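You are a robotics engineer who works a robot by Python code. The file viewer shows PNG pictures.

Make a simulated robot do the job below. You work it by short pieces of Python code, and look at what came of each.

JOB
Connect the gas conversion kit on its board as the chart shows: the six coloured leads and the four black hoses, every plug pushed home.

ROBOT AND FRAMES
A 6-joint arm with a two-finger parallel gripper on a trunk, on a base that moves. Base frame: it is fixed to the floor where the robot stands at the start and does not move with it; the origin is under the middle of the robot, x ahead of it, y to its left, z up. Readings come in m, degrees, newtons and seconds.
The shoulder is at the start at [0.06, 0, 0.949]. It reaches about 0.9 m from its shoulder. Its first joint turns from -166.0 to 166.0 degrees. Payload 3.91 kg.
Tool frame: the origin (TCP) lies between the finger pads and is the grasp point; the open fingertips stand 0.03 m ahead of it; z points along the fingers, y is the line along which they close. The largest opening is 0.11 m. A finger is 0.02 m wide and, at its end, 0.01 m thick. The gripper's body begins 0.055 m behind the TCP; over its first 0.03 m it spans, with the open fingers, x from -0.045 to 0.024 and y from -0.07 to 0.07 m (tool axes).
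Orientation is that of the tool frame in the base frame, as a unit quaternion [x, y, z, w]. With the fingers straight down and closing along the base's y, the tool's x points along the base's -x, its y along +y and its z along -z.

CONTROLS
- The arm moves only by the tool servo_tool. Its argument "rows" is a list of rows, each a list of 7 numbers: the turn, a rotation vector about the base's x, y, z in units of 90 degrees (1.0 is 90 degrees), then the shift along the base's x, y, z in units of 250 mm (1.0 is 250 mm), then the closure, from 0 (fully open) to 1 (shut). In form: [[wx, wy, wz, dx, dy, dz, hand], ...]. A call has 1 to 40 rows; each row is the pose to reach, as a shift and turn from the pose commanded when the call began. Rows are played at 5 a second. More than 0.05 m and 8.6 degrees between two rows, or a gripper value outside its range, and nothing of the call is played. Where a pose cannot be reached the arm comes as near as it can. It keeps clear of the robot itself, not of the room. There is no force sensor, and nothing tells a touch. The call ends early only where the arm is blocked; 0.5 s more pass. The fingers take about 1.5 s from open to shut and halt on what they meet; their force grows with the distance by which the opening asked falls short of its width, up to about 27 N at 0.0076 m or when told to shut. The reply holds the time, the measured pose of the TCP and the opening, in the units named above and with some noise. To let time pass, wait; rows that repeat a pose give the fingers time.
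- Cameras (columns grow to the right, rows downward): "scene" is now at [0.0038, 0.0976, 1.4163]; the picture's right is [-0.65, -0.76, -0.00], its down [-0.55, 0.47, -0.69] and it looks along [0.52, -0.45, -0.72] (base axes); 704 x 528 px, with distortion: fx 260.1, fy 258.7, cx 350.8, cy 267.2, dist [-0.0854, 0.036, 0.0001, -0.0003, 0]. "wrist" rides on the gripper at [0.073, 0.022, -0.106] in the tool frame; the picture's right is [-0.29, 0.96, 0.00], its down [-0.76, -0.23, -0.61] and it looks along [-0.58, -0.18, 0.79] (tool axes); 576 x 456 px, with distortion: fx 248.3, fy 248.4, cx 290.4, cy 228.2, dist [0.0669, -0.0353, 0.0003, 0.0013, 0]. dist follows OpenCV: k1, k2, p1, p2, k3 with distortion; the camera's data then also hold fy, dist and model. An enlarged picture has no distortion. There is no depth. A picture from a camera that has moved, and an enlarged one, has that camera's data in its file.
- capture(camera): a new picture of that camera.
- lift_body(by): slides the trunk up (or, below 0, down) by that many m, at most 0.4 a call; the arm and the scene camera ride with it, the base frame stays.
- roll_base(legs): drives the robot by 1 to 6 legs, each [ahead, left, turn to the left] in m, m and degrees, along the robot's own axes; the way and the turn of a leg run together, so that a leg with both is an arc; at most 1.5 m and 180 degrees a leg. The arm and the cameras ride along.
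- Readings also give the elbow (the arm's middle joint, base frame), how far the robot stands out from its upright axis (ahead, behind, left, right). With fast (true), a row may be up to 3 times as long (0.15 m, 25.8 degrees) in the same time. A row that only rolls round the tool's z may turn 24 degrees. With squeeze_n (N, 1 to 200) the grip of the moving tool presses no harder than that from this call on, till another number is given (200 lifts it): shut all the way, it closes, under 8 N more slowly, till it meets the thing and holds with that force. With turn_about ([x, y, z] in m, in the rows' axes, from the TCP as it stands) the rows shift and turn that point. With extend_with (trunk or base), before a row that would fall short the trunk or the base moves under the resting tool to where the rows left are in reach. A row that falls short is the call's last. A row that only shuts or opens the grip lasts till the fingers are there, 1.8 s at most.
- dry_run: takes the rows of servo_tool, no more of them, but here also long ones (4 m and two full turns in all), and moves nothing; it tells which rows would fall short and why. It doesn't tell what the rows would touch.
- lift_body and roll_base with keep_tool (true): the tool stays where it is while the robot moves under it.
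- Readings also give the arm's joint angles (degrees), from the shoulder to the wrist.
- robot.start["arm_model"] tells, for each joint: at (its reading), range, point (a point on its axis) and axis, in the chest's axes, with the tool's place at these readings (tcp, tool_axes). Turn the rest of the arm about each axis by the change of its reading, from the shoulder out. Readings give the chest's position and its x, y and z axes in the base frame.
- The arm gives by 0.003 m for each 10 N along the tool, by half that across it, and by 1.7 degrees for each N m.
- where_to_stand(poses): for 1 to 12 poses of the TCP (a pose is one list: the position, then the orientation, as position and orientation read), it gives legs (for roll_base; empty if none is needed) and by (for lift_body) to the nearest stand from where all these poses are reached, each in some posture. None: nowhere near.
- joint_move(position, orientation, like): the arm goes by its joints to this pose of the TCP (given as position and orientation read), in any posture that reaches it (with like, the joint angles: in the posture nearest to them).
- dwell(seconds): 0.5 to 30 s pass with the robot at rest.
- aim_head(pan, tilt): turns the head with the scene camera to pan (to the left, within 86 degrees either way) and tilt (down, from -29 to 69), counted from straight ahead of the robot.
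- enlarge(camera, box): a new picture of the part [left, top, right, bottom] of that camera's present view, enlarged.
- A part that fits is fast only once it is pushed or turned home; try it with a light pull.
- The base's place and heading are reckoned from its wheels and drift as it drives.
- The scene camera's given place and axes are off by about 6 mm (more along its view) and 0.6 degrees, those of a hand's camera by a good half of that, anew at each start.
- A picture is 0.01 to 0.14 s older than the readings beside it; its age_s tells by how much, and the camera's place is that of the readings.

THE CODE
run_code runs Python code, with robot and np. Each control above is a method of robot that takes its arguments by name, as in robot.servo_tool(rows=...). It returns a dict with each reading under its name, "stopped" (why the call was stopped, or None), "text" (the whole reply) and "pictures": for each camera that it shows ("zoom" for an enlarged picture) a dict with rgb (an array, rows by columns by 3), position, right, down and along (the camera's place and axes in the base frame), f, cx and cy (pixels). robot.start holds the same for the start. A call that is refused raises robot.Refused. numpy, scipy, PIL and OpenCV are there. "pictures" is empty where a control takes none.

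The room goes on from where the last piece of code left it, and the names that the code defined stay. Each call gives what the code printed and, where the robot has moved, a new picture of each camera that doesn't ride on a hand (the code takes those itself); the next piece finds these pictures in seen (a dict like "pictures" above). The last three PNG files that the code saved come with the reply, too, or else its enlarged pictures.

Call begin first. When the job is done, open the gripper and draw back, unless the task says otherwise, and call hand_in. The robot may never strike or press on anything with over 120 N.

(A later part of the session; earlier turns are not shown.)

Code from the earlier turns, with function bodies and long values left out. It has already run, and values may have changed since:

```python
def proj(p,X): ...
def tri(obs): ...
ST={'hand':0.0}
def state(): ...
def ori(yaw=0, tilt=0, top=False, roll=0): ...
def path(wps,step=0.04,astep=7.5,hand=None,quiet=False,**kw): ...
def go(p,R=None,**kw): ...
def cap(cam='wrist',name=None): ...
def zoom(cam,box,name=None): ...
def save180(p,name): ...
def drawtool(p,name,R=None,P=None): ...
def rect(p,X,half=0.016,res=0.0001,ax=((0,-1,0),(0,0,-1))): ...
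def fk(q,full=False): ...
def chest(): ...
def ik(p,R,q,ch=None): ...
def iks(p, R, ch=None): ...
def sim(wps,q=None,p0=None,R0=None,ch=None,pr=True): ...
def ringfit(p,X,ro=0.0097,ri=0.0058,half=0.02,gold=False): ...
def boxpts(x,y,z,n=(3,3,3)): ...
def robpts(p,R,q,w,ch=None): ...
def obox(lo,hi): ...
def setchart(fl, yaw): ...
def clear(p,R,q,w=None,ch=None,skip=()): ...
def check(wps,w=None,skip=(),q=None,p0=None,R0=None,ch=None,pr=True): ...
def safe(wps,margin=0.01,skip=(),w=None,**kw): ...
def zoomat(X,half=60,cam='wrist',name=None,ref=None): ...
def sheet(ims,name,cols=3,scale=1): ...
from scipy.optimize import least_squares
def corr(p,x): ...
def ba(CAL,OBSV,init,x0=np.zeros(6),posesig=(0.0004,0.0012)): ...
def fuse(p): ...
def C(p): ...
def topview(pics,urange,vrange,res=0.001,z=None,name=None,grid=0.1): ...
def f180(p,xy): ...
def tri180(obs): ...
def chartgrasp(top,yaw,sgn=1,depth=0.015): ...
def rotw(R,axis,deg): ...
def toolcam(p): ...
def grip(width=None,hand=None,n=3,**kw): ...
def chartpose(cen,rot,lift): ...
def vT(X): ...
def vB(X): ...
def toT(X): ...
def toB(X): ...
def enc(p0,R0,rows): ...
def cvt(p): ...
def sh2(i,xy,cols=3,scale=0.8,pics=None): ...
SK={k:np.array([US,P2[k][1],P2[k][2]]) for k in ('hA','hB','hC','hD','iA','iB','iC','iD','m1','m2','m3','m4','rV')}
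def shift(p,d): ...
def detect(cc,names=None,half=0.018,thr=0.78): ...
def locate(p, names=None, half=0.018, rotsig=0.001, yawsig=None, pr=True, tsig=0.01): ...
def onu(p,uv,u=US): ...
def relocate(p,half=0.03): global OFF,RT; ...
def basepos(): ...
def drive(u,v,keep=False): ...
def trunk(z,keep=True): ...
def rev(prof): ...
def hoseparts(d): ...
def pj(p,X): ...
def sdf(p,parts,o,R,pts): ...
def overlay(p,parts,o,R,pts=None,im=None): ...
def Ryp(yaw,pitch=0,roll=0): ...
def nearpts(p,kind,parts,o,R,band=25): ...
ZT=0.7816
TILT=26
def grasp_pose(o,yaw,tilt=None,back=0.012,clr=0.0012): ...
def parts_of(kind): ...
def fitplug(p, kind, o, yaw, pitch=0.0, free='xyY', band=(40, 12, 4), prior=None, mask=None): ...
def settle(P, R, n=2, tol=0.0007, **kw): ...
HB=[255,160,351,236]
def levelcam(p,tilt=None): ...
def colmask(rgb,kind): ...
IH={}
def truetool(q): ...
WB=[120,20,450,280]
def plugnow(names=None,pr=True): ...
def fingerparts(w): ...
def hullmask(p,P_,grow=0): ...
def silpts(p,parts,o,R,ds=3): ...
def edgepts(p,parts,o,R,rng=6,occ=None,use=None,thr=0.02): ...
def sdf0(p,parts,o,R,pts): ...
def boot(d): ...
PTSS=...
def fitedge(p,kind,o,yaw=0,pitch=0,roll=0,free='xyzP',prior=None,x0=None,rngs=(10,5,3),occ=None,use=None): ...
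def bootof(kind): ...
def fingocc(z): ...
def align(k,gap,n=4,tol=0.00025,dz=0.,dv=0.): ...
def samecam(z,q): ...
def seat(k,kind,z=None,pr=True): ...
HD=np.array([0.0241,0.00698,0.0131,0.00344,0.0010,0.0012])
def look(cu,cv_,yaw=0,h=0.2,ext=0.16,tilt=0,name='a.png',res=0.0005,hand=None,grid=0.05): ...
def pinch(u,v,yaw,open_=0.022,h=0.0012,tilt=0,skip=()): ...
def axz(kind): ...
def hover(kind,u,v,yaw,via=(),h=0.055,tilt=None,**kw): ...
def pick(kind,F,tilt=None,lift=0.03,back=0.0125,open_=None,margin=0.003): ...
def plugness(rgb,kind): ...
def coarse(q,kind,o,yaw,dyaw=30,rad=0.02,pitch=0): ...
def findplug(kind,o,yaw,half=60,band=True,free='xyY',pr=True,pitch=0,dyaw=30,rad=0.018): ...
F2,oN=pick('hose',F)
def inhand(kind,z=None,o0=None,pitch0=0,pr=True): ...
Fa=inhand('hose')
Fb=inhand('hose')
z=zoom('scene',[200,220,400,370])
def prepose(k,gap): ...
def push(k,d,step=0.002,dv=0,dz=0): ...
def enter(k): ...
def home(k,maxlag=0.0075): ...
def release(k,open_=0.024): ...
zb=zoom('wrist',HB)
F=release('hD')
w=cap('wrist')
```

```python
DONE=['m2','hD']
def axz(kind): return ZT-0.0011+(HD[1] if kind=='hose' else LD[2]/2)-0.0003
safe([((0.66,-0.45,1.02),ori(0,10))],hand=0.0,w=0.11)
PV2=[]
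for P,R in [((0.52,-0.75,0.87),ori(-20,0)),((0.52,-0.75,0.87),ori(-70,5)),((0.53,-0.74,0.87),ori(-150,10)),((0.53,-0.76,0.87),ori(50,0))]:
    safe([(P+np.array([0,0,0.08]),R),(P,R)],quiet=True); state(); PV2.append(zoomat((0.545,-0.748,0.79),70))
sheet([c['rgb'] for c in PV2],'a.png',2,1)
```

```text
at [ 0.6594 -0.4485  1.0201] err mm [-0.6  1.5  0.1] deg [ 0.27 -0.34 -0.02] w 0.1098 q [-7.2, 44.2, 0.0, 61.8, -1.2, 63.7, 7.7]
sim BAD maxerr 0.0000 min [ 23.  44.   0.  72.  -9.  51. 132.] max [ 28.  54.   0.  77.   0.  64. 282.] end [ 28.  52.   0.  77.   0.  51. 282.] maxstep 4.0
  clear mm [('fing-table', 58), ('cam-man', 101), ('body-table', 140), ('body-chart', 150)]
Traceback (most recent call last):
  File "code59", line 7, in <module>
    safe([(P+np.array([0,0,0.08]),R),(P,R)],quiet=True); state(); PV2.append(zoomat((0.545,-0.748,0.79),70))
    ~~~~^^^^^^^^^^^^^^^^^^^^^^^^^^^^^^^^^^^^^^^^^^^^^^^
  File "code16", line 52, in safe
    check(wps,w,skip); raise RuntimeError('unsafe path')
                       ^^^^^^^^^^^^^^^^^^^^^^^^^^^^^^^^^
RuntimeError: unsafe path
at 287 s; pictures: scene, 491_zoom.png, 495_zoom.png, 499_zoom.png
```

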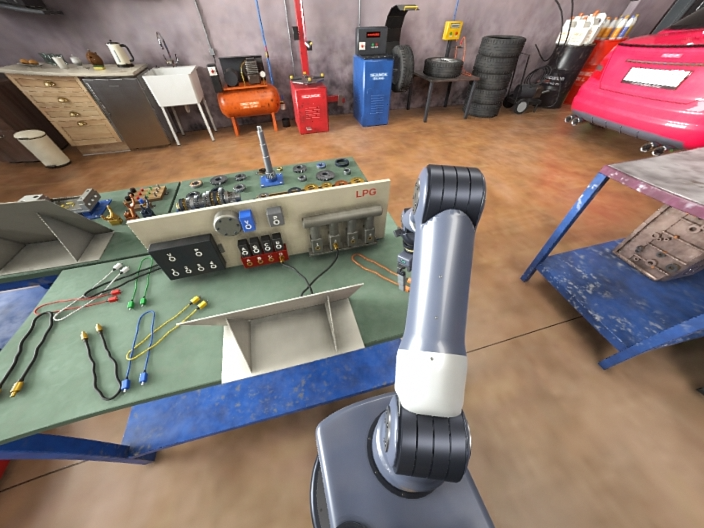

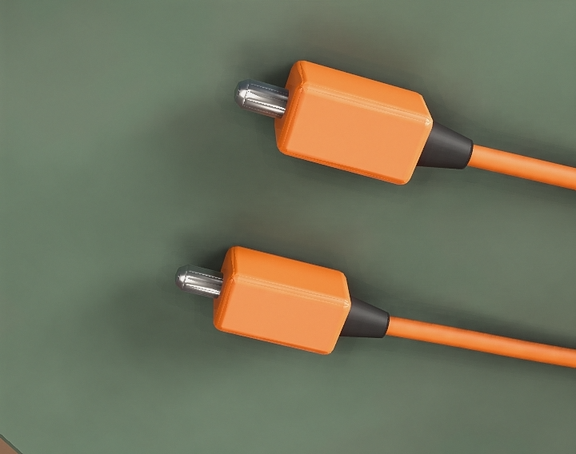

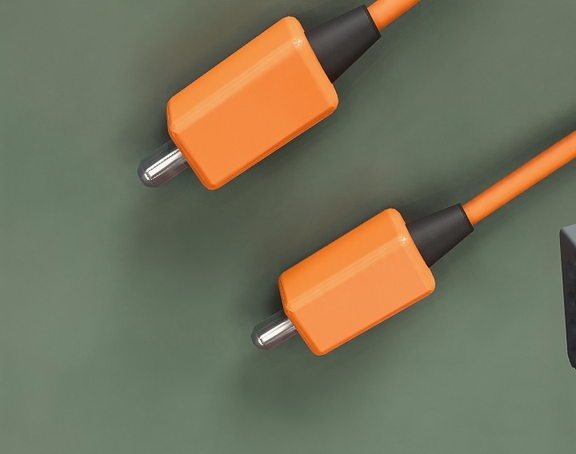

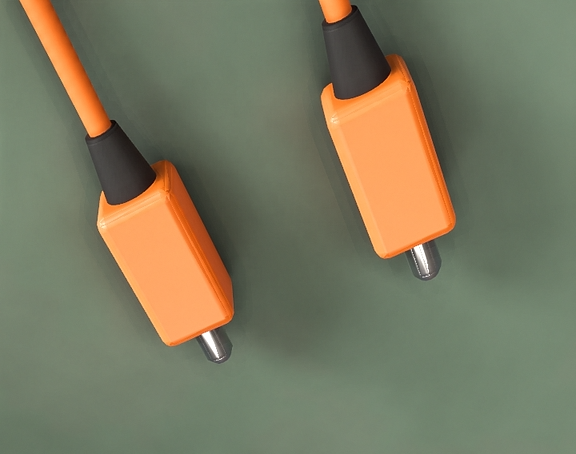

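```python
_s=np.array([[np.cos(a)*np.cos(b),np.sin(a)*np.cos(b),np.sin(b)] for a in np.radians([0,30,60,90]) for b in np.radians([0,30,60])]+[[0,0,1.]])
def leadparts(d):
    Lb,W,H,Lp,rp,c=d[:6]; ct=d[6]
    base=np.array([Lb/2-c,W/2-c,H/2-c])+c*_s
    B=np.concatenate([base*[a,b,e] for a in(1,-1) for b in(1,-1) for e in(1,-1)])-[Lb/2,0,0]
    return [B,rev([(0,rp),(Lp-ct,rp),(Lp-0.5*ct,rp-0.134*ct),(Lp-0.134*ct,rp-0.5*ct),(Lp,max(rp-ct,1e-5))])]
LD=np.array([0.026,0.014,0.014,0.010,0.003,0.0012,0.0025])
pc2=[C(p) for p in PV2]
O=[]
for o in ([(0,(283,102)),(1,(180,156)),(2,(203,318))],[(0,(220,286)),(1,(292,322)),(2,(418,235))]):
    X,e=tri([(pc2[i],uv) for i,uv in o]); print(X,e); O.append(X)
x=np.r_[LD,O[0],np.radians(-150),O[1],np.radians(-150),np.zeros(9)]
def res(x):
    parts=leadparts(x[:7]); out=[]
    for i,p in enumerate(pc2):
        q=shift(p,x[15+3*i:18+3*i])
        for j in range(2):
            y=x[7+4*j:11+4*j]; out.append(sdf0(q,parts,y[:3],Ryp(y[3]),PTSS[i][j]))
    return np.r_[np.concatenate(out),x[15:]/0.0005*1.0]
for it,rng in enumerate((0,0,8,5,3)):
    PTSS=[]
    for i,p in enumerate(pc2):
        q=shift(p,x[15+3*i:18+3*i]); row=[]
        for j in range(2):
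            y=x[7+4*j:11+4*j]; R_=Ryp(y[3]); oc=hullmask(q,rev([(-x[0],0.0055),(-x[0]-0.011,0.003),(-x[0]-0.04,0.003)])@R_.T+y[:3],4)
            if rng: row.append(edgepts(q,leadparts(x[:7]),y[:3],R_,rng,occ=oc))
            else:
                pts=nearpts(q,'orange',leadparts(x[:7])[:1],y[:3],R_,25)[::3]; row.append(pts[oc[pts[:,1].astype(int),pts[:,0].astype(int)]==0])
        PTSS.append(row)
    fr=np.ones(len(x),bool)
    if not rng: fr[[3,4,5,6]]=False
    def r2(y): xx=x.copy(); xx[fr]=y; return res(xx)
    s=least_squares(r2,x[fr],x_scale=0.001,loss='cauchy',f_scale=1.0 if rng else 3); x[fr]=s.x
    print('dims mm',x[:7]*1000,x[7:10],np.degrees(x[10]),x[11:14],np.degrees(x[14]),np.median(np.abs(s.fun)))
print(x[15:]*1000)
ims=[]
for i in range(3):
    q=shift(pc2[i],x[15+3*i:18+3*i]); im=None
    for j in range(2):
        y=x[7+4*j:11+4*j]; im=overlay(q,leadparts(x[:7]),y[:3],Ryp(y[3]),PTSS[i][j],im)
    ims.append(im)
sheet(ims,'a.png',3,0.85); xo=x.copy()
```

```text
[ 0.5226 -0.7368  0.789 ] [array([-0.2, -1.1]), array([ 3.5, -4.6]), array([4. , 3.7])]
[ 0.5459 -0.7683  0.7898] [array([-0.7, -0.9]), array([ 2. , -0.6]), array([0.4, 1.2])]
dims mm [25.5817 14.1071 13.0273 10.      3.      1.2     2.5   ] [ 0.523  -0.7366  0.787 ] -142.69352615670675 [ 0.5466 -0.7688  0.7868] -142.03621052615705 0.3903045567652157
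dims mm [25.4929 14.0705 13.0873 10.      3.      1.2     2.5   ] [ 0.523  -0.7367  0.7871] -142.5417923922364 [ 0.5466 -0.7687  0.787 ] -142.0194481933986 0.3652413130422225
dims mm [25.6978 13.8525 13.857   9.23    2.607   2.0528  2.3927] [ 0.523  -0.7364  0.7889] -142.3807035300706 [ 0.5464 -0.7681  0.7889] -142.1298247561522 0.07144293210069819
dims mm [25.6976 13.8539 13.8806  9.2527  2.6277  2.0682  2.4429] [ 0.523  -0.7364  0.7889] -142.33893300182282 [ 0.5464 -0.7681  0.7889] -142.14080996034414 0.05708789291459482
dims mm [25.6912 13.853  13.8724  9.3598  2.6821  2.0655  2.6778] [ 0.523  -0.7364  0.7889] -142.3203308437114 [ 0.5464 -0.7681  0.7889] -142.1139224420823 0.05803053066233588
[-0.1343  0.603   0.1211  0.2766 -0.0181 -0.025  -0.0892 -0.7758 -0.0925]
at 287 s; pictures: a.png
```

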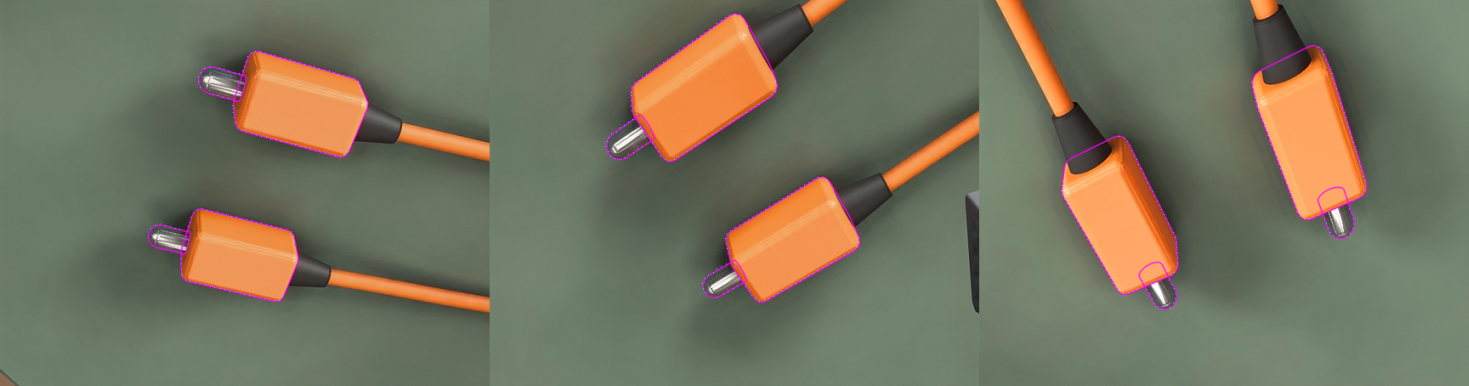

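```python
LD=np.array([0.026,0.014,0.014,0.0095,0.00272,0.0021,0.0026])
safe([((0.56,-0.70,1.0),ori(-60,0))],quiet=True)
z,t=look(0.60,-0.62,0,0.27,ext=0.24,res=0.0007)
```

```text
at [ 0.5991 -0.6184  1.0507] err mm [-0.9  1.6 -0.9] deg [0.11 0.02 0.06] w 0.1098 q [10.9, 39.6, 0.0, 63.5, 0.1, 76.9, -10.9]
at 293 s; pictures: scene, a.png
```

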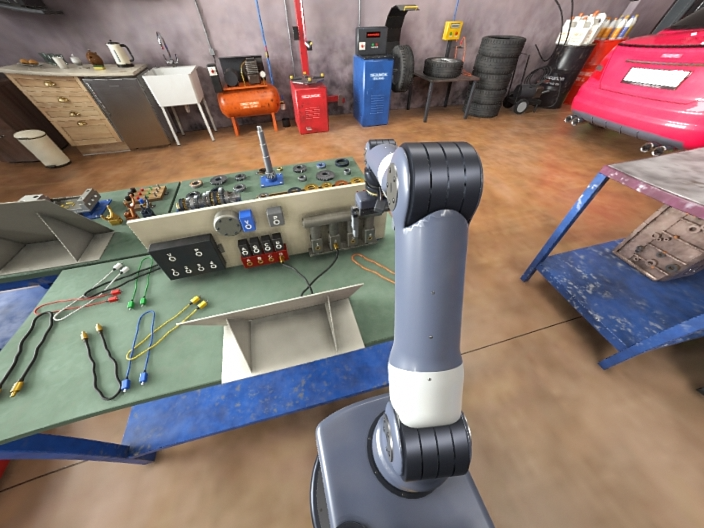

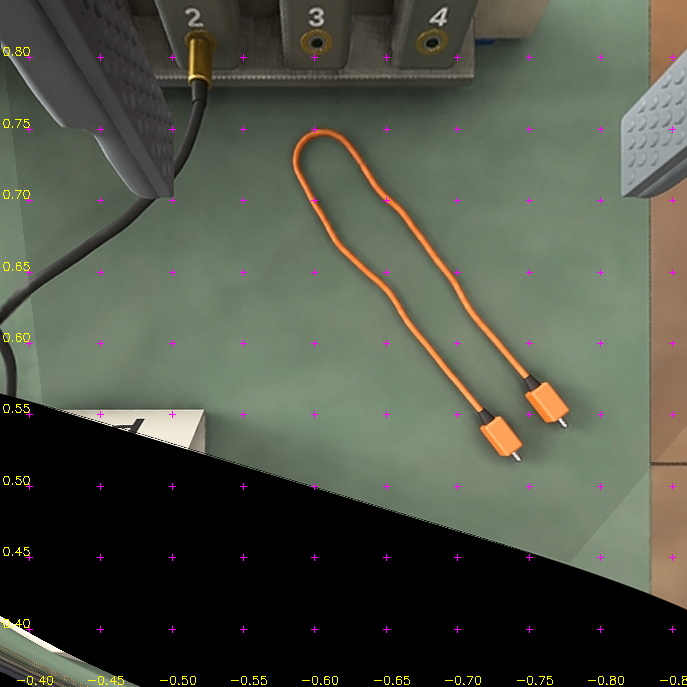

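```python
P,R=pinch(0.688,-0.6065,28,open_=0.018,h=0.0005)
zz=P[2]+0.012
wp=[(P+[0,0,0.012],R),((0.62,-0.605,zz),ori(55,0)),((0.54,-0.62,zz),ori(85,0)),((0.47,-0.65,zz),ori(120,0)),((0.455,-0.665,P[2]+0.002),ori(135,0))]
safe(wp,step=0.015,margin=0.0); w=cap('wrist')
grip(0.02,n=3); go(ST['pc']+[0,0,0.08],step=0.02)
safe([((0.50,-0.68,1.02),ori(60,0))],quiet=True)
z,t=look(0.50,-0.66,0,0.3,ext=0.24,res=0.0007,hand=0)
```

```text
at [ 0.6854 -0.6076  0.8736] err mm [-2.6 -1.1  1.5] deg [ 0.15 -0.06  0.13] w 0.0185 q [8.4, 65.0, 0.0, 48.8, 0.2, 66.0, -36.5]
settled err [ 0.   0.4 -0.6] [ 0.15 -0.06  0.01]
pinched 0.0032 [ 0.5  1.9 -1.2]
at [ 0.4539 -0.6651  0.814 ] err mm [-1.1 -0.1 -0.1] deg [-0.09  0.14 -0.13] w 0.0032 q [21.1, 49.3, 0.0, 99.8, -0.3, 31.0, -155.8]
at [ 0.4548 -0.6642  0.8947] err mm [-0.2  0.8  0.6] deg [-0.2   0.16 -0.13] w 0.0204 q [20.9, 37.9, 0.0, 99.8, -0.2, 42.4, -155.7]
at [ 0.4982 -0.6583  1.0819] err mm [-1.8  1.7  0.3] deg [-0.34 -0.06 -0.3 ] w 0.11 q [18.3, 25.0, 0.0, 80.4, -0.3, 74.4, -18.0]
at 313 s; pictures: scene, a.png
```

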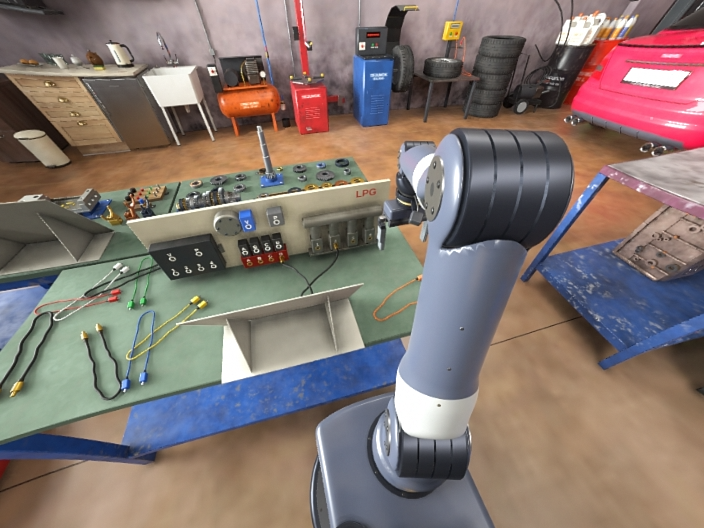

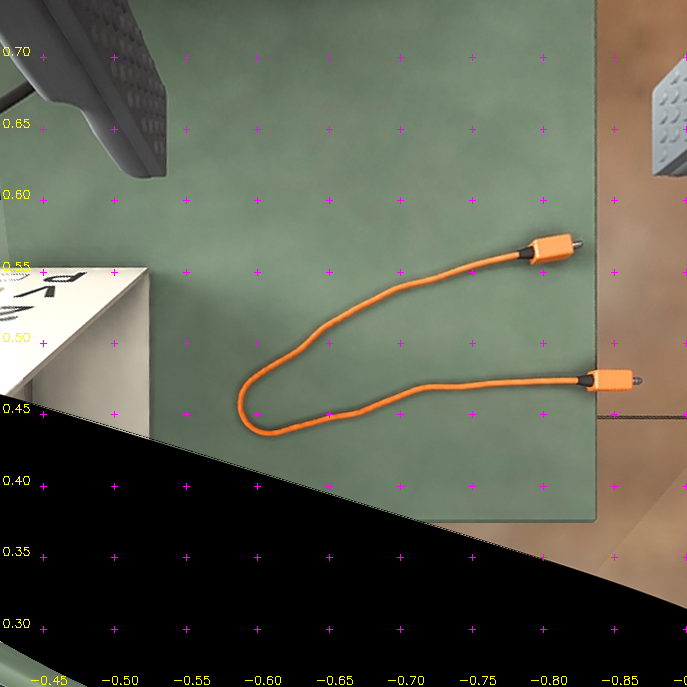

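```python
P,R=pinch(0.4722,-0.785,-87,open_=0.018,h=0.0005)
zz=P[2]+0.03
wp=[(P+[0,0,0.03],R),((0.52,-0.75,zz),ori(-70,0)),((0.55,-0.735,zz),ori(-55,0)),((0.55,-0.735,P[2]+0.003),ori(-55,0))]
safe(wp,step=0.012,margin=0.0); w=cap('wrist')
grip(0.02,n=3); go(ST['pc']+[0,0,0.08],step=0.02)
z,t=look(0.52,-0.66,0,0.3,ext=0.24,res=0.0008,hand=0)
```

```text
at [ 0.4692 -0.7842  0.8705] err mm [-3.   0.8 -1.6] deg [ 0.06  0.1  -0.35] w 0.0176 q [34.2, 47.9, 0.0, 85.5, 0.0, 46.8, 53.0]
settled err [1.1 0.2 0.1] [-0.03  0.16  0.06]
pinched 0.0032 [-0.3  1.9  2. ]
at [ 0.5492 -0.7336  0.8149] err mm [-0.8  1.4 -0.2] deg [0.14 0.08 0.17] w 0.0032 q [24.7, 59.1, 0.0, 75.0, 0.3, 46.0, 30.0]
at [ 0.5501 -0.7327  0.8942] err mm [ 0.1  2.3 -0.9] deg [0.14 0.08 0.17] w 0.0201 q [24.6, 50.3, 0.0, 75.0, 0.2, 54.9, 30.1]
at [ 0.5208 -0.6591  1.081 ] err mm [ 0.8  0.9 -0.6] deg [-0.25  0.07 -0.05] w 0.1093 q [17.5, 28.0, 0.0, 76.1, -0.2, 75.8, -17.5]
at 330 s; pictures: scene, a.png
```

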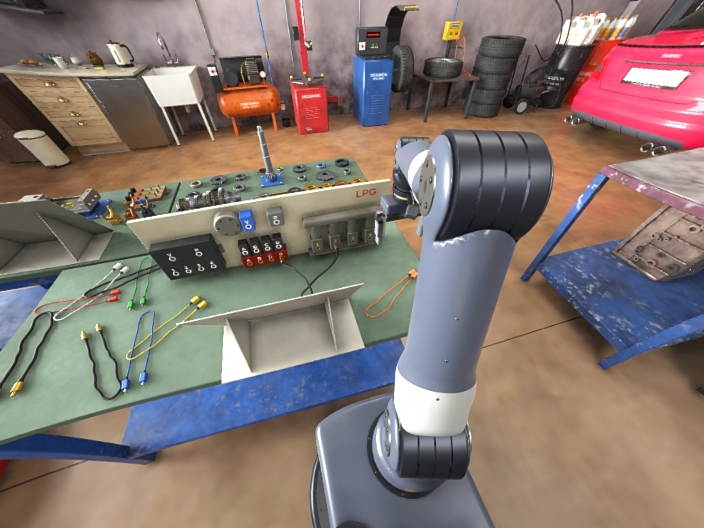

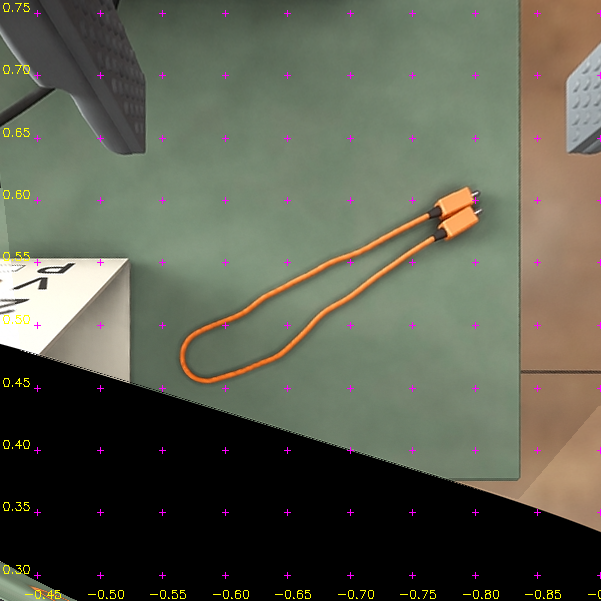

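```python
def reloc(v,z=0.97,tilt=35,u=0.68):
    safe([((u,v,z),ori(0,tilt))],quiet=True,hand=0.0,w=0.11); state()
    p=zoom('wrist',[120,0,450,260]); x=relocate(p); print('base',basepos()); return p
safe([((0.60,-0.52,1.14),ori(0,10))],quiet=True)
drive(0.02,0.0)
p=reloc(-0.02)
robot.aim_head(pan=0,tilt=48)
F=hover('hose',0.628,0.349,27,via=[((0.62,0.2,1.0),ori(15,TILT))])
w=cap('wrist'); sheet([F['im'],w['rgb']],'a.png',2)
```

```text
base [0.0247 0.0073 0.0905] None tool [0.6029 0.0066 1.1385]
locate ['hA', 'iA', 'c1', 'c2', 'c3', 'c4', 'cV', 'cP'] shift mm [-0.1  2.3 -0.6] deg [-0.04 -0.   -0.04] rms px 0.16
base [0.0246 0.01   0.0474]
plug [0.6369 0.3463 0.7872] yaw 29.1 pitch 0.0 roll 0.0 n 136 med 0.14 score 0.46
at 342 s; pictures: scene, a.png
```

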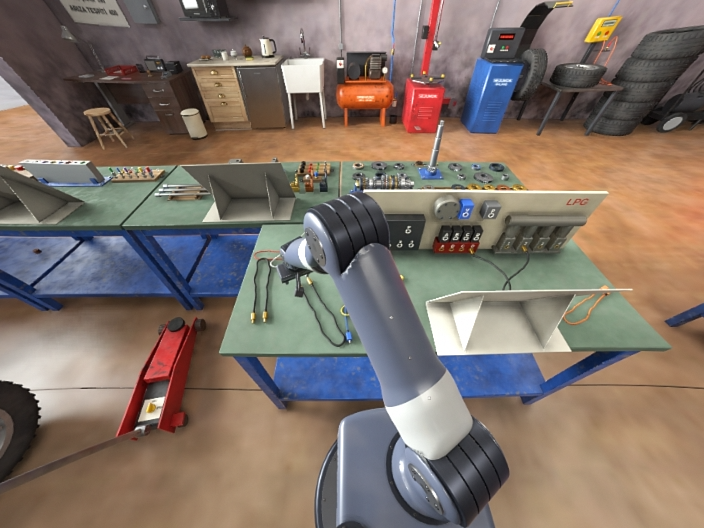

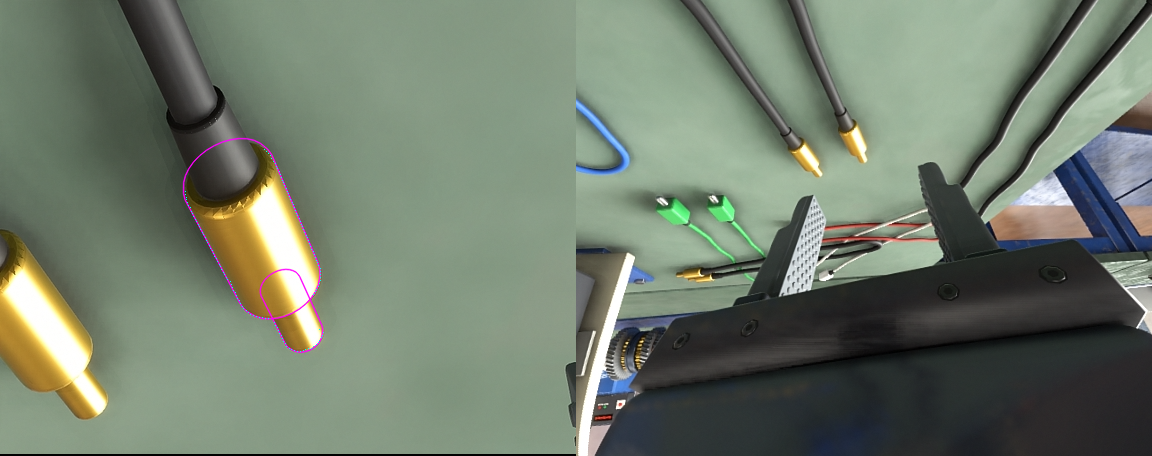

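```python
def o0for(kind,back): return np.array([0.0131+back,-0.0009,-0.0270])
F2,oN=pick('hose',F); IH['o0']=o0for('hose',0.0125); print(oN)
Fa=inhand('hose')
safe([((0.56,0.31,1.0),ori(20,TILT))],step=0.02); s_a=zoom('scene',[180,150,440,345])
safe([((0.54,0.29,1.2),ori(10,TILT))],step=0.02); state(); s_b=zoom('scene',[180,150,440,345])
Fb=inhand('hose'); w=cap('wrist')
sheet([Fa['im'],w['rgb'],s_a['rgb'],s_b['rgb']],'a.png',2,0.85)
```

```text
plug [0.6373 0.3453 0.7872] yaw 29.0 pitch 0.0 roll 0.0 n 179 med 0.35 score 0.39
picked w 0.0126 err [ 1.3 -0.9  0.4] q [-31.6, 63.1, 0.0, 70.7, -2.5, 20.4, 4.5]
[ 0.025  -0.0009 -0.0273]
in hand [ 25.8  -1.  -27.6] pitch 0.3 yaw -0.6 n 96 med 0.15 tip [ 38.9  -1.1 -27.5]
at [0.5593 0.309  1.0009] err mm [-0.7 -1.   0.9] deg [0.05 0.   0.05] w 0.0126 q [-34.4, 36.7, 0.0, 81.4, -10.3, 37.0, 21.2]
at [0.5386 0.2877 1.2017] err mm [-1.4 -2.3  1.7] deg [-0.09  0.23  0.15] w 0.0126 q [-35.4, 23.3, 0.0, 65.3, -11.5, 68.1, 27.4]
in hand [ 26.   -1.  -27.5] pitch 0.8 yaw -0.2 n 94 med 0.17 tip [ 39.1  -1.  -27.4]
at 357 s; pictures: scene, a.png
```

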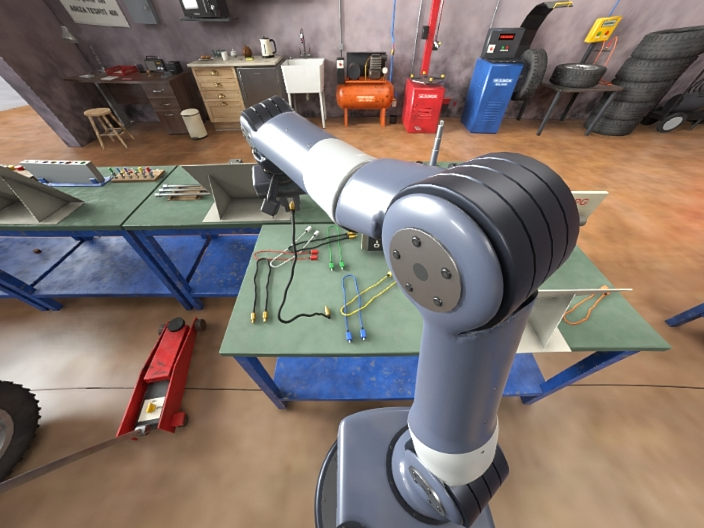

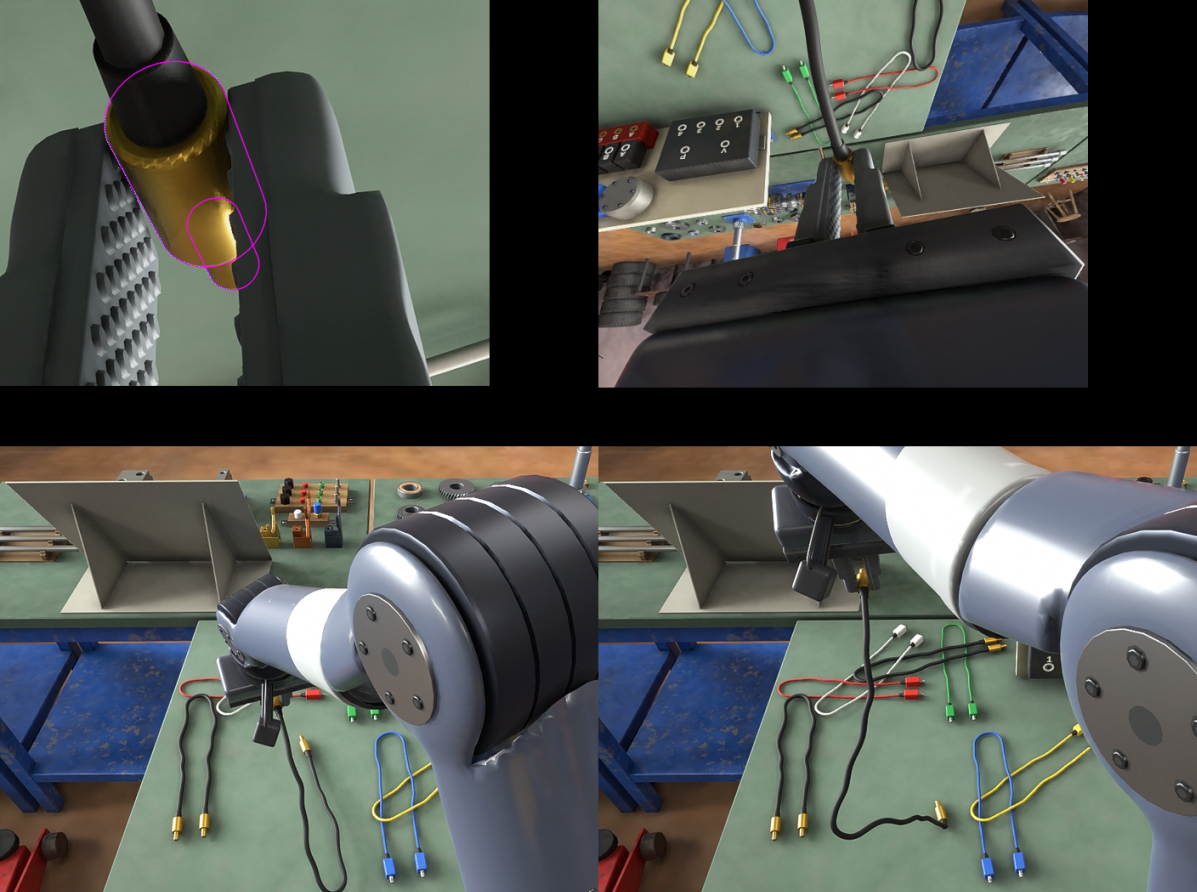

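```python
trunk(1.13)
safe([((0.58,0.25,1.32),ori(0,TILT))],step=0.02); robot.dwell(seconds=1.5); s_a=cap('scene')
safe([((0.67,0.12,1.33),ori(0,TILT))],step=0.015); robot.dwell(seconds=1.5); s_b=cap('scene')
sheet([s_a['rgb'],s_b['rgb']],'a.png',2,1)
```

```text
chest z 1.1289 None [0.5395 0.2886 1.2014]
at [0.5806 0.2489 1.3199] err mm [ 0.6 -1.1 -0.1] deg [ 0.17 -0.06  0.08] w 0.0126 q [-30.4, 27.1, 0.0, 51.5, -13.0, 78.9, 30.4]
at [0.6699 0.1193 1.3306] err mm [-0.1 -0.7  0.6] deg [ 0.17 -0.06  0.08] w 0.0126 q [-12.5, 34.0, 0.0, 39.4, -5.4, 81.1, 12.2]
at 369 s; pictures: scene, a.png
```

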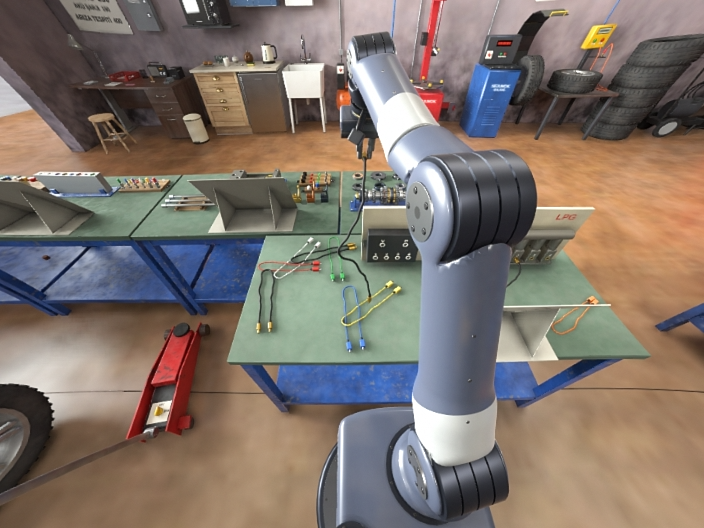

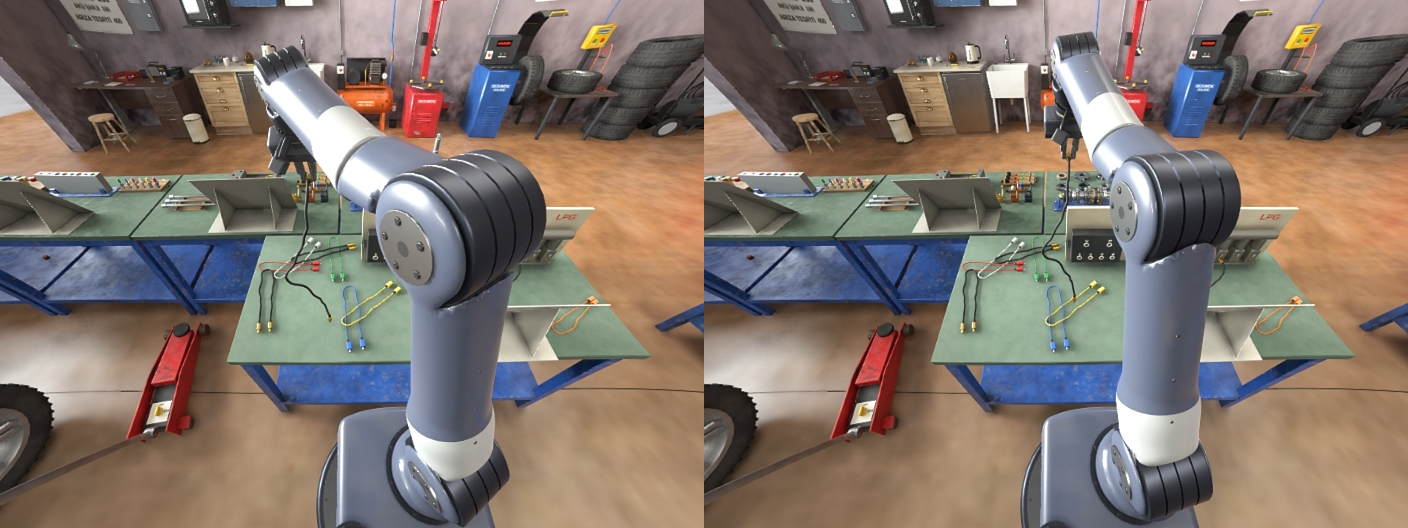

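```python
def rel(p): return shift(p,-p['tp'])
print(tri([(rel(s_a),(330,318)),(rel(s_b),(370,298))]))
print(tri([(rel(s_a),(286,277)),(rel(s_b),(338.5,252))]))
safe([((0.69,0.12,1.38),ori(0,TILT))],step=0.015); robot.dwell(seconds=1.5); s_c=zoom('scene',[280,130,440,330],'a.png')
```

```text
(array([-0.0932, -0.0221, -0.4788]), [array([1., 2.]), array([-0.9, -1.9])])
(array([-0.1124,  0.0772, -0.2378]), [array([0.6, 1.2]), array([-0.5, -1.1])])
at [0.6913 0.1195 1.3807] err mm [ 1.3 -0.5  0.7] deg [ 0.04  0.17 -0.04] w 0.0126 q [-12.0, 43.0, 0.0, 15.5, -5.2, 95.9, 10.3]
at 372 s; pictures: scene, a.png
```

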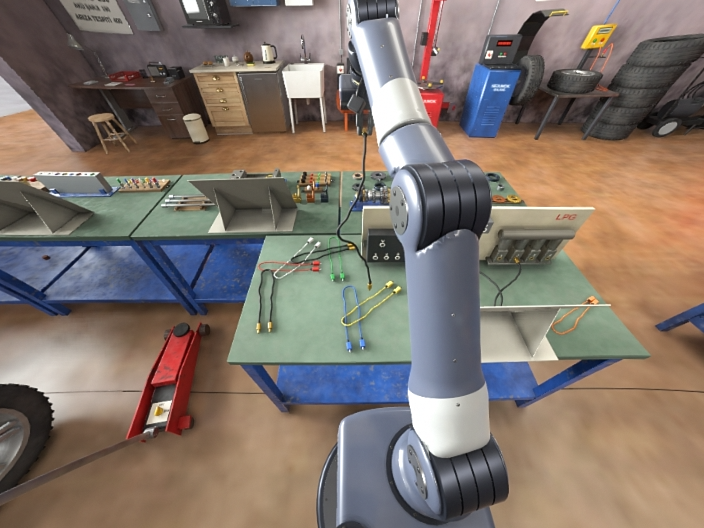

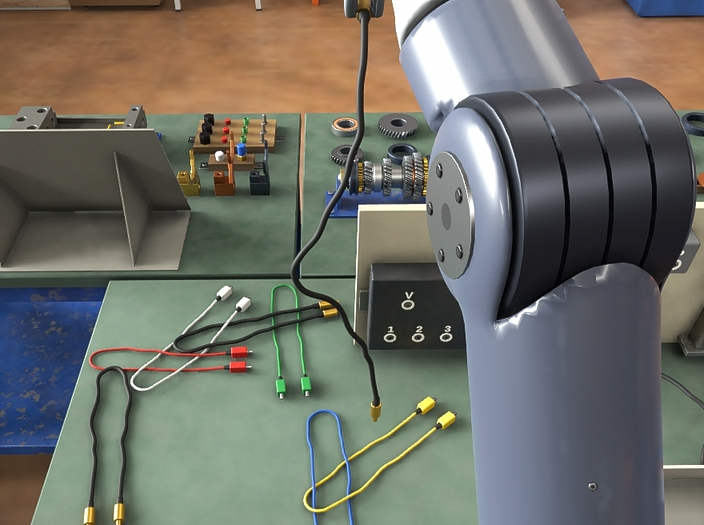

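```python
go((0.685,0.10,1.37),step=0.015)
drive(0.035,-0.48)
robot.aim_head(pan=-5,tilt=48)
safe([((0.725,-0.62,1.33),ori(0,TILT))],step=0.012); robot.dwell(seconds=2); s_a=cap('scene')
safe([((0.725,-0.62,1.285),ori(0,TILT)),((0.72,-0.58,1.22),ori(0,TILT))],step=0.012); s_b=cap('scene')
safe([((0.71,-0.45,1.09),ori(0,TILT)),((0.70,-0.30,0.95),ori(0,TILT))],step=0.015); state(); s_c=cap('scene'); w=cap('wrist')
sheet([s_a['rgb'][130:400,200:560],s_b['rgb'][130:400,200:560],s_c['rgb'][130:400,200:560]],'a.png',3,1.3); save180(w,'w.png')
```

```text
at [0.6838 0.0984 1.3703] err mm [-1.2 -1.6  0.3] deg [ 0.17  0.08 -0.01] w 0.0126 q [-10.0, 38.9, 0.0, 24.4, -4.2, 91.0, 8.9]
base [ 0.0295 -0.4754 -0.0526] None tool [ 0.6937 -0.3868  1.3713]
at [ 0.7259 -0.6202  1.3302] err mm [ 0.9 -0.2  0.2] deg [ 0.12  0.04 -0.28] w 0.0126 q [14.7, 47.0, 0.0, 18.0, 6.5, 89.7, -13.3]
at [ 0.7202 -0.5792  1.2196] err mm [ 0.2  0.8 -0.4] deg [0.01 0.05 0.18] w 0.0126 q [10.9, 40.3, 0.0, 48.3, 5.5, 65.8, -12.5]
at [ 0.7006 -0.3     0.9499] err mm [ 0.6 -0.  -0.1] deg [0.02 0.16 0.07] w 0.0126 q [-18.7, 57.0, 0.0, 67.9, -15.2, 31.1, 29.6]
at 395 s; pictures: scene, a.png, w.png
```

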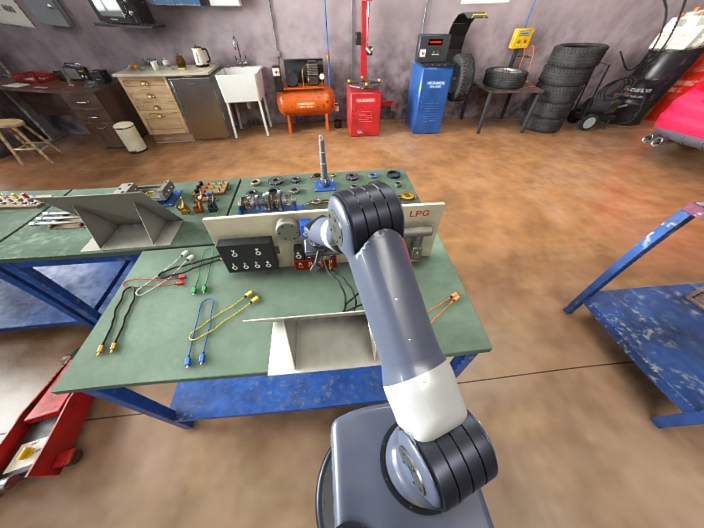

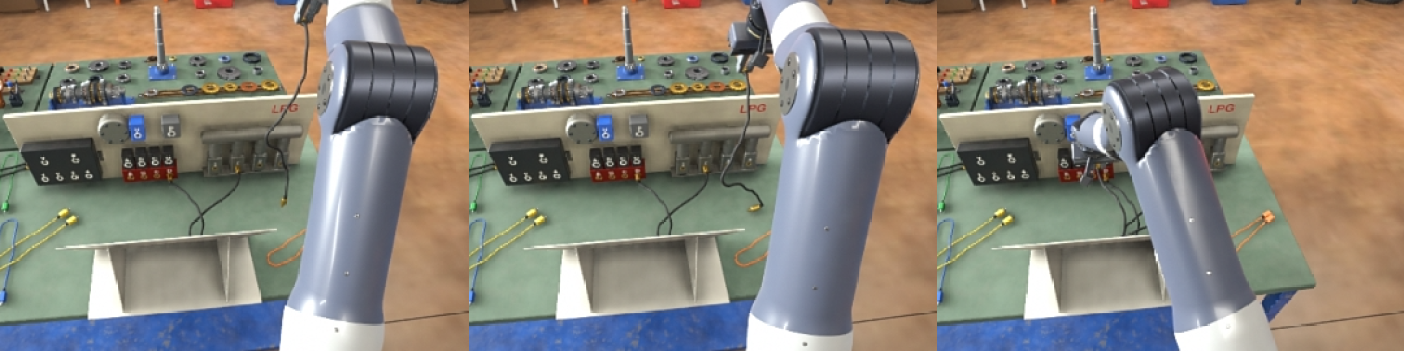

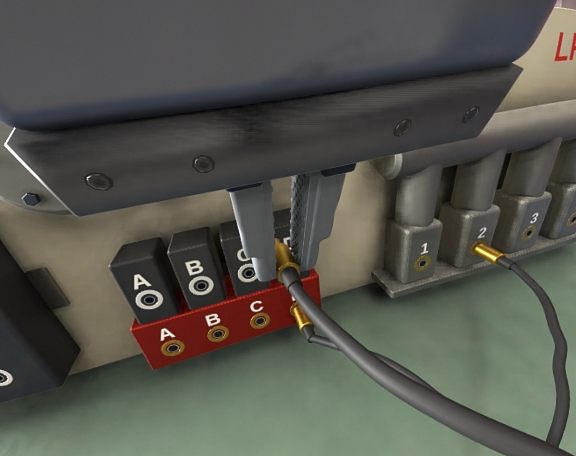

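```python
def detect(cc,names=None,half=0.018,thr=0.78):
    out=[]; H,W=cc['rgb'].shape[:2]
    for k,X in SK.items():
        if (names is not None and k not in names) or k in DONE: continue
        if (X-cc['position'])@cc['along']<0.05: continue
        uv=proj(cc,X)
        if not(8<uv[0]<W-8 and 8<uv[1]<H-8): continue
        Y,sc,im=ringfit(cc,X,gold=k[0] in 'hm',half=half)
        if sc>thr: out.append((k,proj(cc,Y),sc,Y))
    return out
p=zoom('wrist',WB); relocate(p,half=0.024)
trunk(1.06)
safe([((0.70,-0.2815,0.90),ori(0,TILT))],step=0.015,quiet=True)
enter('hC'); home('hC')
zb=zoom('wrist',HB); sheet([ST['za']['rgb'],zb['rgb']],'a.png',2)
```

```text
locate ['hA', 'hB', 'hC', 'iA', 'iB', 'm1'] shift mm [-0.1 -2.1  0.6] deg [ 0.02  0.01 -0.07] rms px 0.15
chest z 1.0616 None [ 0.7006 -0.3022  0.9499]
in hand [ 26.4  -0.9 -27.5] pitch 0.7 yaw -0.3 n 94 med 0.16 tip [ 39.5  -1.  -27.3]
locate ['hA', 'hB'] shift mm [ 0.4 -0.3  0.7] deg [-0. -0.  0.] rms px 0.08
 tip err mm [-11.33  -0.38   0.53] axis deg [-0.2  0.7] cmd-read [-1.   0.  -0.5]
 tip err mm [-1.11  0.06  0.09] axis deg [-0.13  0.1 ] cmd-read [ 0.3 -0.1  0.4]
  tip [-1.2  0.3 -0.2] lag 0.1 ax [-0.1  0.2]
  tip [ 2.3 -0.1  0.1] lag -0.4 ax [-0.1  0.2]
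  tip [ 3.9  0.1 -0.2] lag 1.0 ax [-0.2  0.1]
  tip [ 6.5 -0.1  0.1] lag 1.4 ax [-0.2  0. ]
  tip [ 7.9 -0.  -0.1] lag 3.0 ax [-0.  -0.3]
  tip [ 9.1 -0.   0. ] lag 4.8 ax [-0.2 -0.6]
  tip [11.2 -0.1  0.1] lag 4.2 ax [-0.3 -0.4]
  tip [12.8 -0.1  0.4] lag 4.1 ax [-0.2 -0.5]
  tip [12.9 -0.2  0.4] lag 5.5 ax [-0.1 -0.6]
at 412 s; pictures: scene, a.png
```

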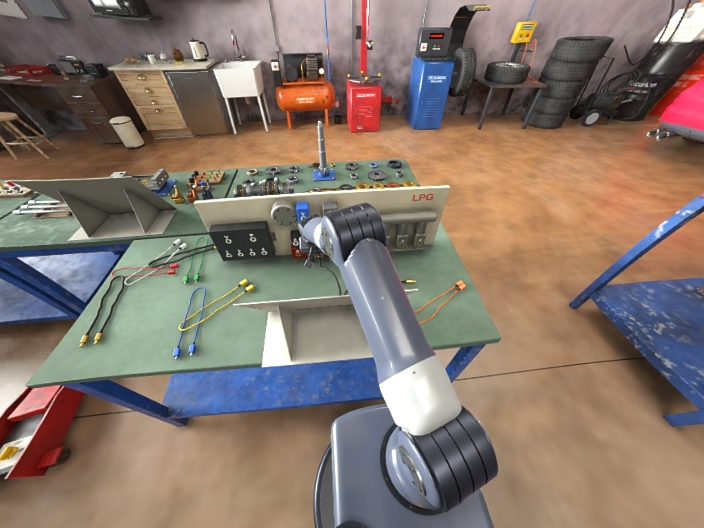

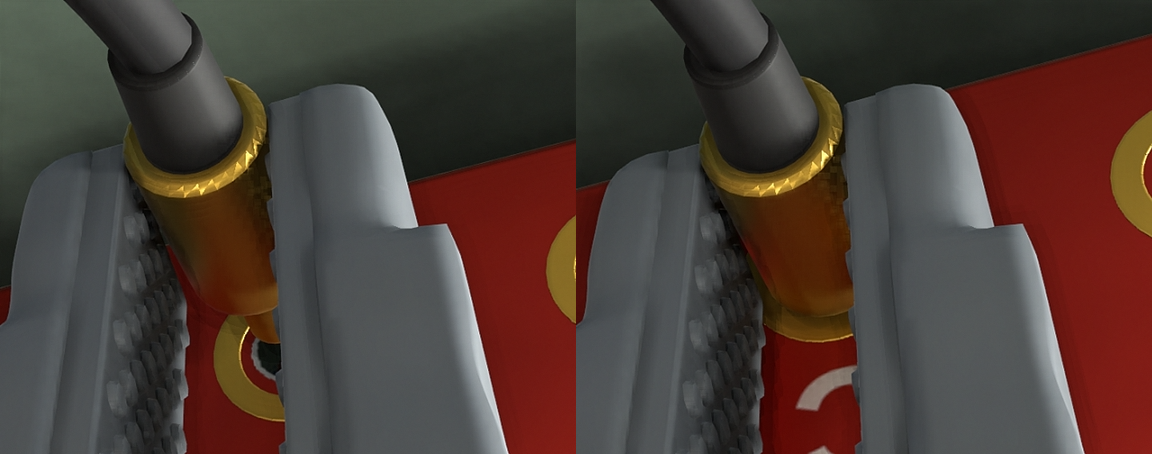

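```python
F=release('hC'); DONE.append('hC')
safe([((0.66,-0.42,1.02),ori(0,10))],quiet=True)
z,t=look(0.58,-0.54,0,0.33,ext=0.26,res=0.0009,hand=0,name=None)
sheet([F['im'],t],'a.png',2)
```

```text
tip [12.3 -0.3  0.7] lag -0.5 ax [-0.3  0.2]
seat hC offset mm [0.02 0.06 0.01] n 121 med 0.30 roll 0.0
at [ 0.5803 -0.5387  1.1116] err mm [0.3 1.3 0. ] deg [-0.11 -0.02 -0.18] w 0.1102 q [7.0, 31.2, 0.0, 65.6, 0.0, 83.0, -7.2]
at 421 s; pictures: scene, a.png
```

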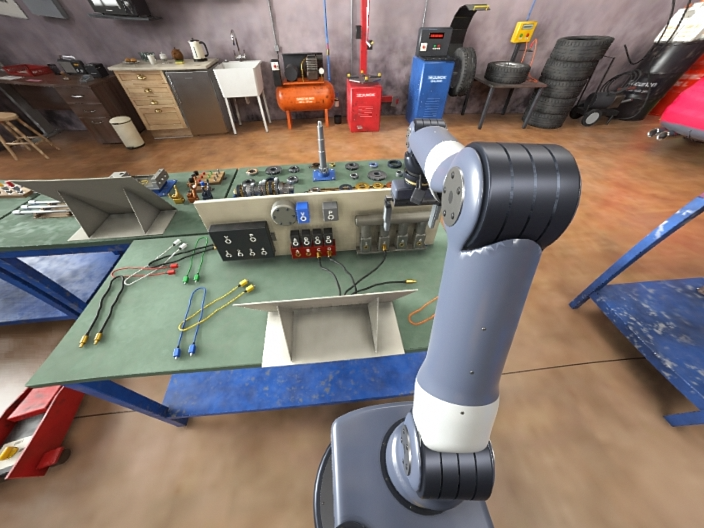

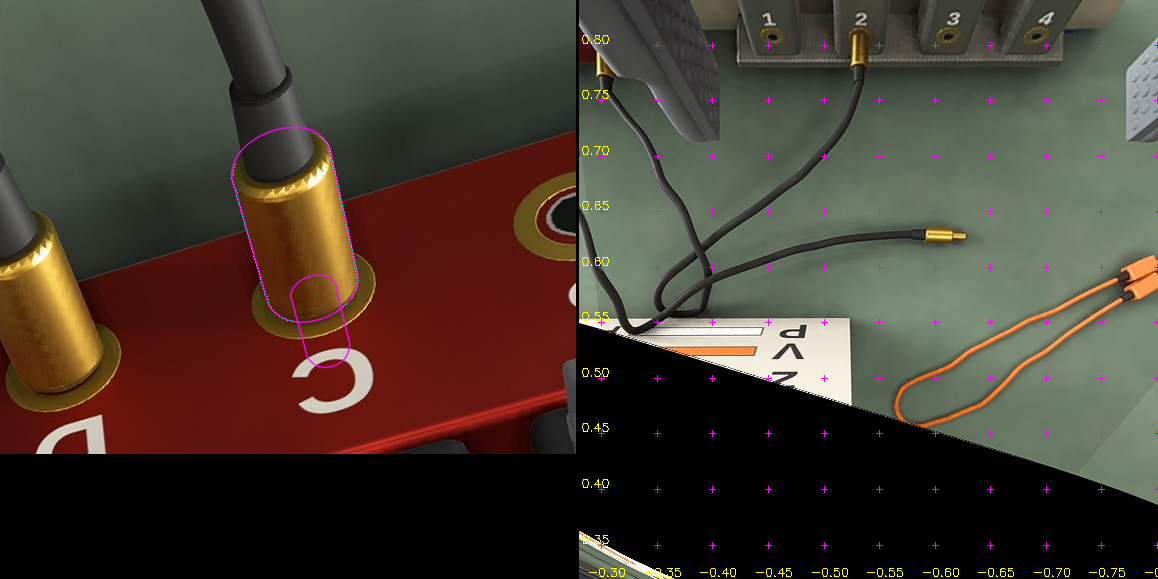

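```python
F=hover('hose',0.628,-0.614,-92,via=[((0.62,-0.58,0.98),ori(-50,15))])
Fp=findplug('hose',F['o'],F['yaw'],free='xyzYP',band=False)
w=cap('wrist'); sheet([F['im'],w['rgb']],'a.png',2)
```

```text
plug [ 0.6266 -0.6124  0.7872] yaw -92.4 pitch 0.0 roll 0.0 n 152 med 0.47 score 0.63
plug [ 0.6262 -0.6147  0.7851] yaw -92.7 pitch -0.4 roll 0.0 n 156 med 0.28 score 0.62
at 425 s; pictures: scene, a.png
```

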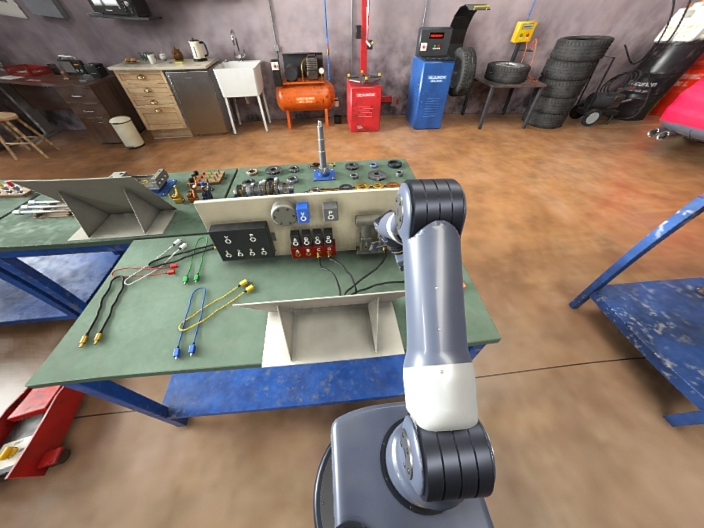

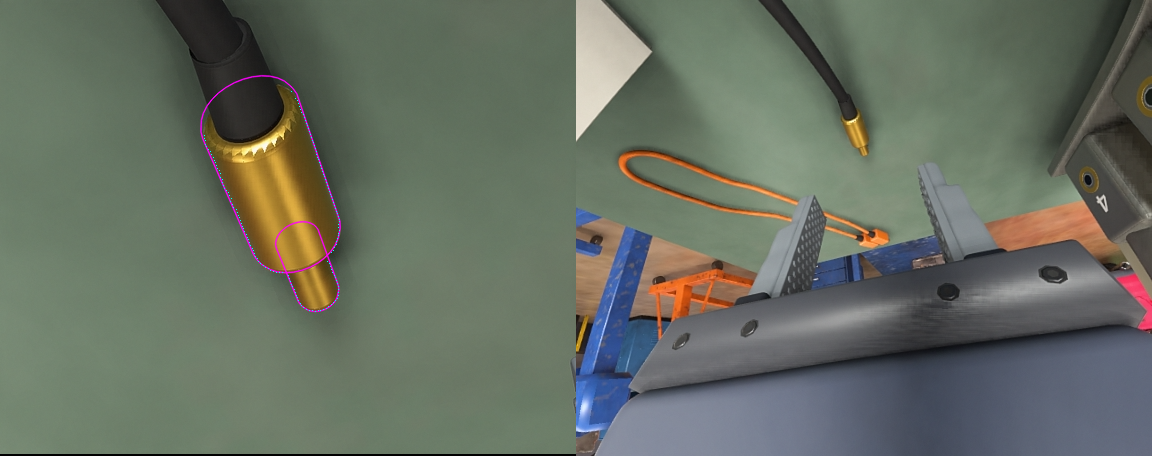

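```python
F2,oN=pick('hose',F); IH['o0']=o0for('hose',0.0125); print(oN)
Fa=inhand('hose')
safe([((0.65,-0.62,0.90),ori(-50,TILT)),((0.69,-0.6715,0.89),ori(0,TILT))],step=0.015,astep=6); state(); Fb=inhand('hose')
enter('m4'); home('m4')
zb=zoom('wrist',HB); sheet([Fa['im'],ST['za']['rgb'],zb['rgb']],'a.png',3,0.8)
```

```text
plug [ 0.6268 -0.6123  0.7872] yaw -92.4 pitch 0.0 roll 0.0 n 179 med 0.33 score 0.55
picked w 0.0118 err [-0.3 -1.5 -0.2] q [2.0, 63.8, 0.0, 68.7, -33.2, 52.6, 112.0]
[ 0.0241 -0.0009 -0.0267]
in hand [ 27.2  -0.7 -27. ] pitch 0.3 yaw 0.1 n 85 med 0.29 tip [ 40.3  -0.7 -26.9]
at [ 0.6899 -0.6722  0.8891] err mm [-0.1 -0.7 -0.9] deg [0.04 0.05 0.01] w 0.0119 q [20.6, 56.0, 0.0, 68.4, 17.0, 32.3, -33.4]
in hand [ 26.9  -0.8 -26.8] pitch 0.5 yaw -0.2 n 82 med 0.37 tip [ 40.   -0.9 -26.7]
in hand [ 27.2  -0.9 -26.9] pitch 0.7 yaw -0.2 n 83 med 0.27 tip [ 40.3  -0.9 -26.8]
locate ['m3'] shift mm [ 0.6 -0.4  0.8] deg [ 0. -0. -0.] rms px 0.00
 tip err mm [-11.91   0.23   0.26] axis deg [-0.25  0.55] cmd-read [ 0.4 -0.5  0.6]
 tip err mm [0.06 0.04 0.48] axis deg [-0.13 -0.02] cmd-read [-1.3 -0.3 -1.2]
  tip [ 0.5  0.2 -0.8] lag -0.5 ax [-0.2 -0. ]
  tip [ 1.5 -0.1  0.3] lag 1.5 ax [-0.1  0. ]
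  tip [ 3.8  0.1 -0.1] lag 2.3 ax [-0.2 -0.2]
  tip [ 6.7  0.1 -0.1] lag 2.4 ax [-0.1 -0.2]
  tip [ 7.4 -0.1  0.3] lag 4.6 ax [-0.1 -0.6]
  tip [ 8.  -0.2  0.3] lag 5.6 ax [ 0.1 -0.7]
  tip [ 8.2 -0.2  0.3] lag 6.8 ax [ 0.  -0.8]
  tip [12.6  0.  -0.1] lag 3.9 ax [-0.1 -0.6]
  tip [12.9 -0.  -0.4] lag 5.2 ax [-0.  -0.7]
at 461 s; pictures: scene, a.png
```

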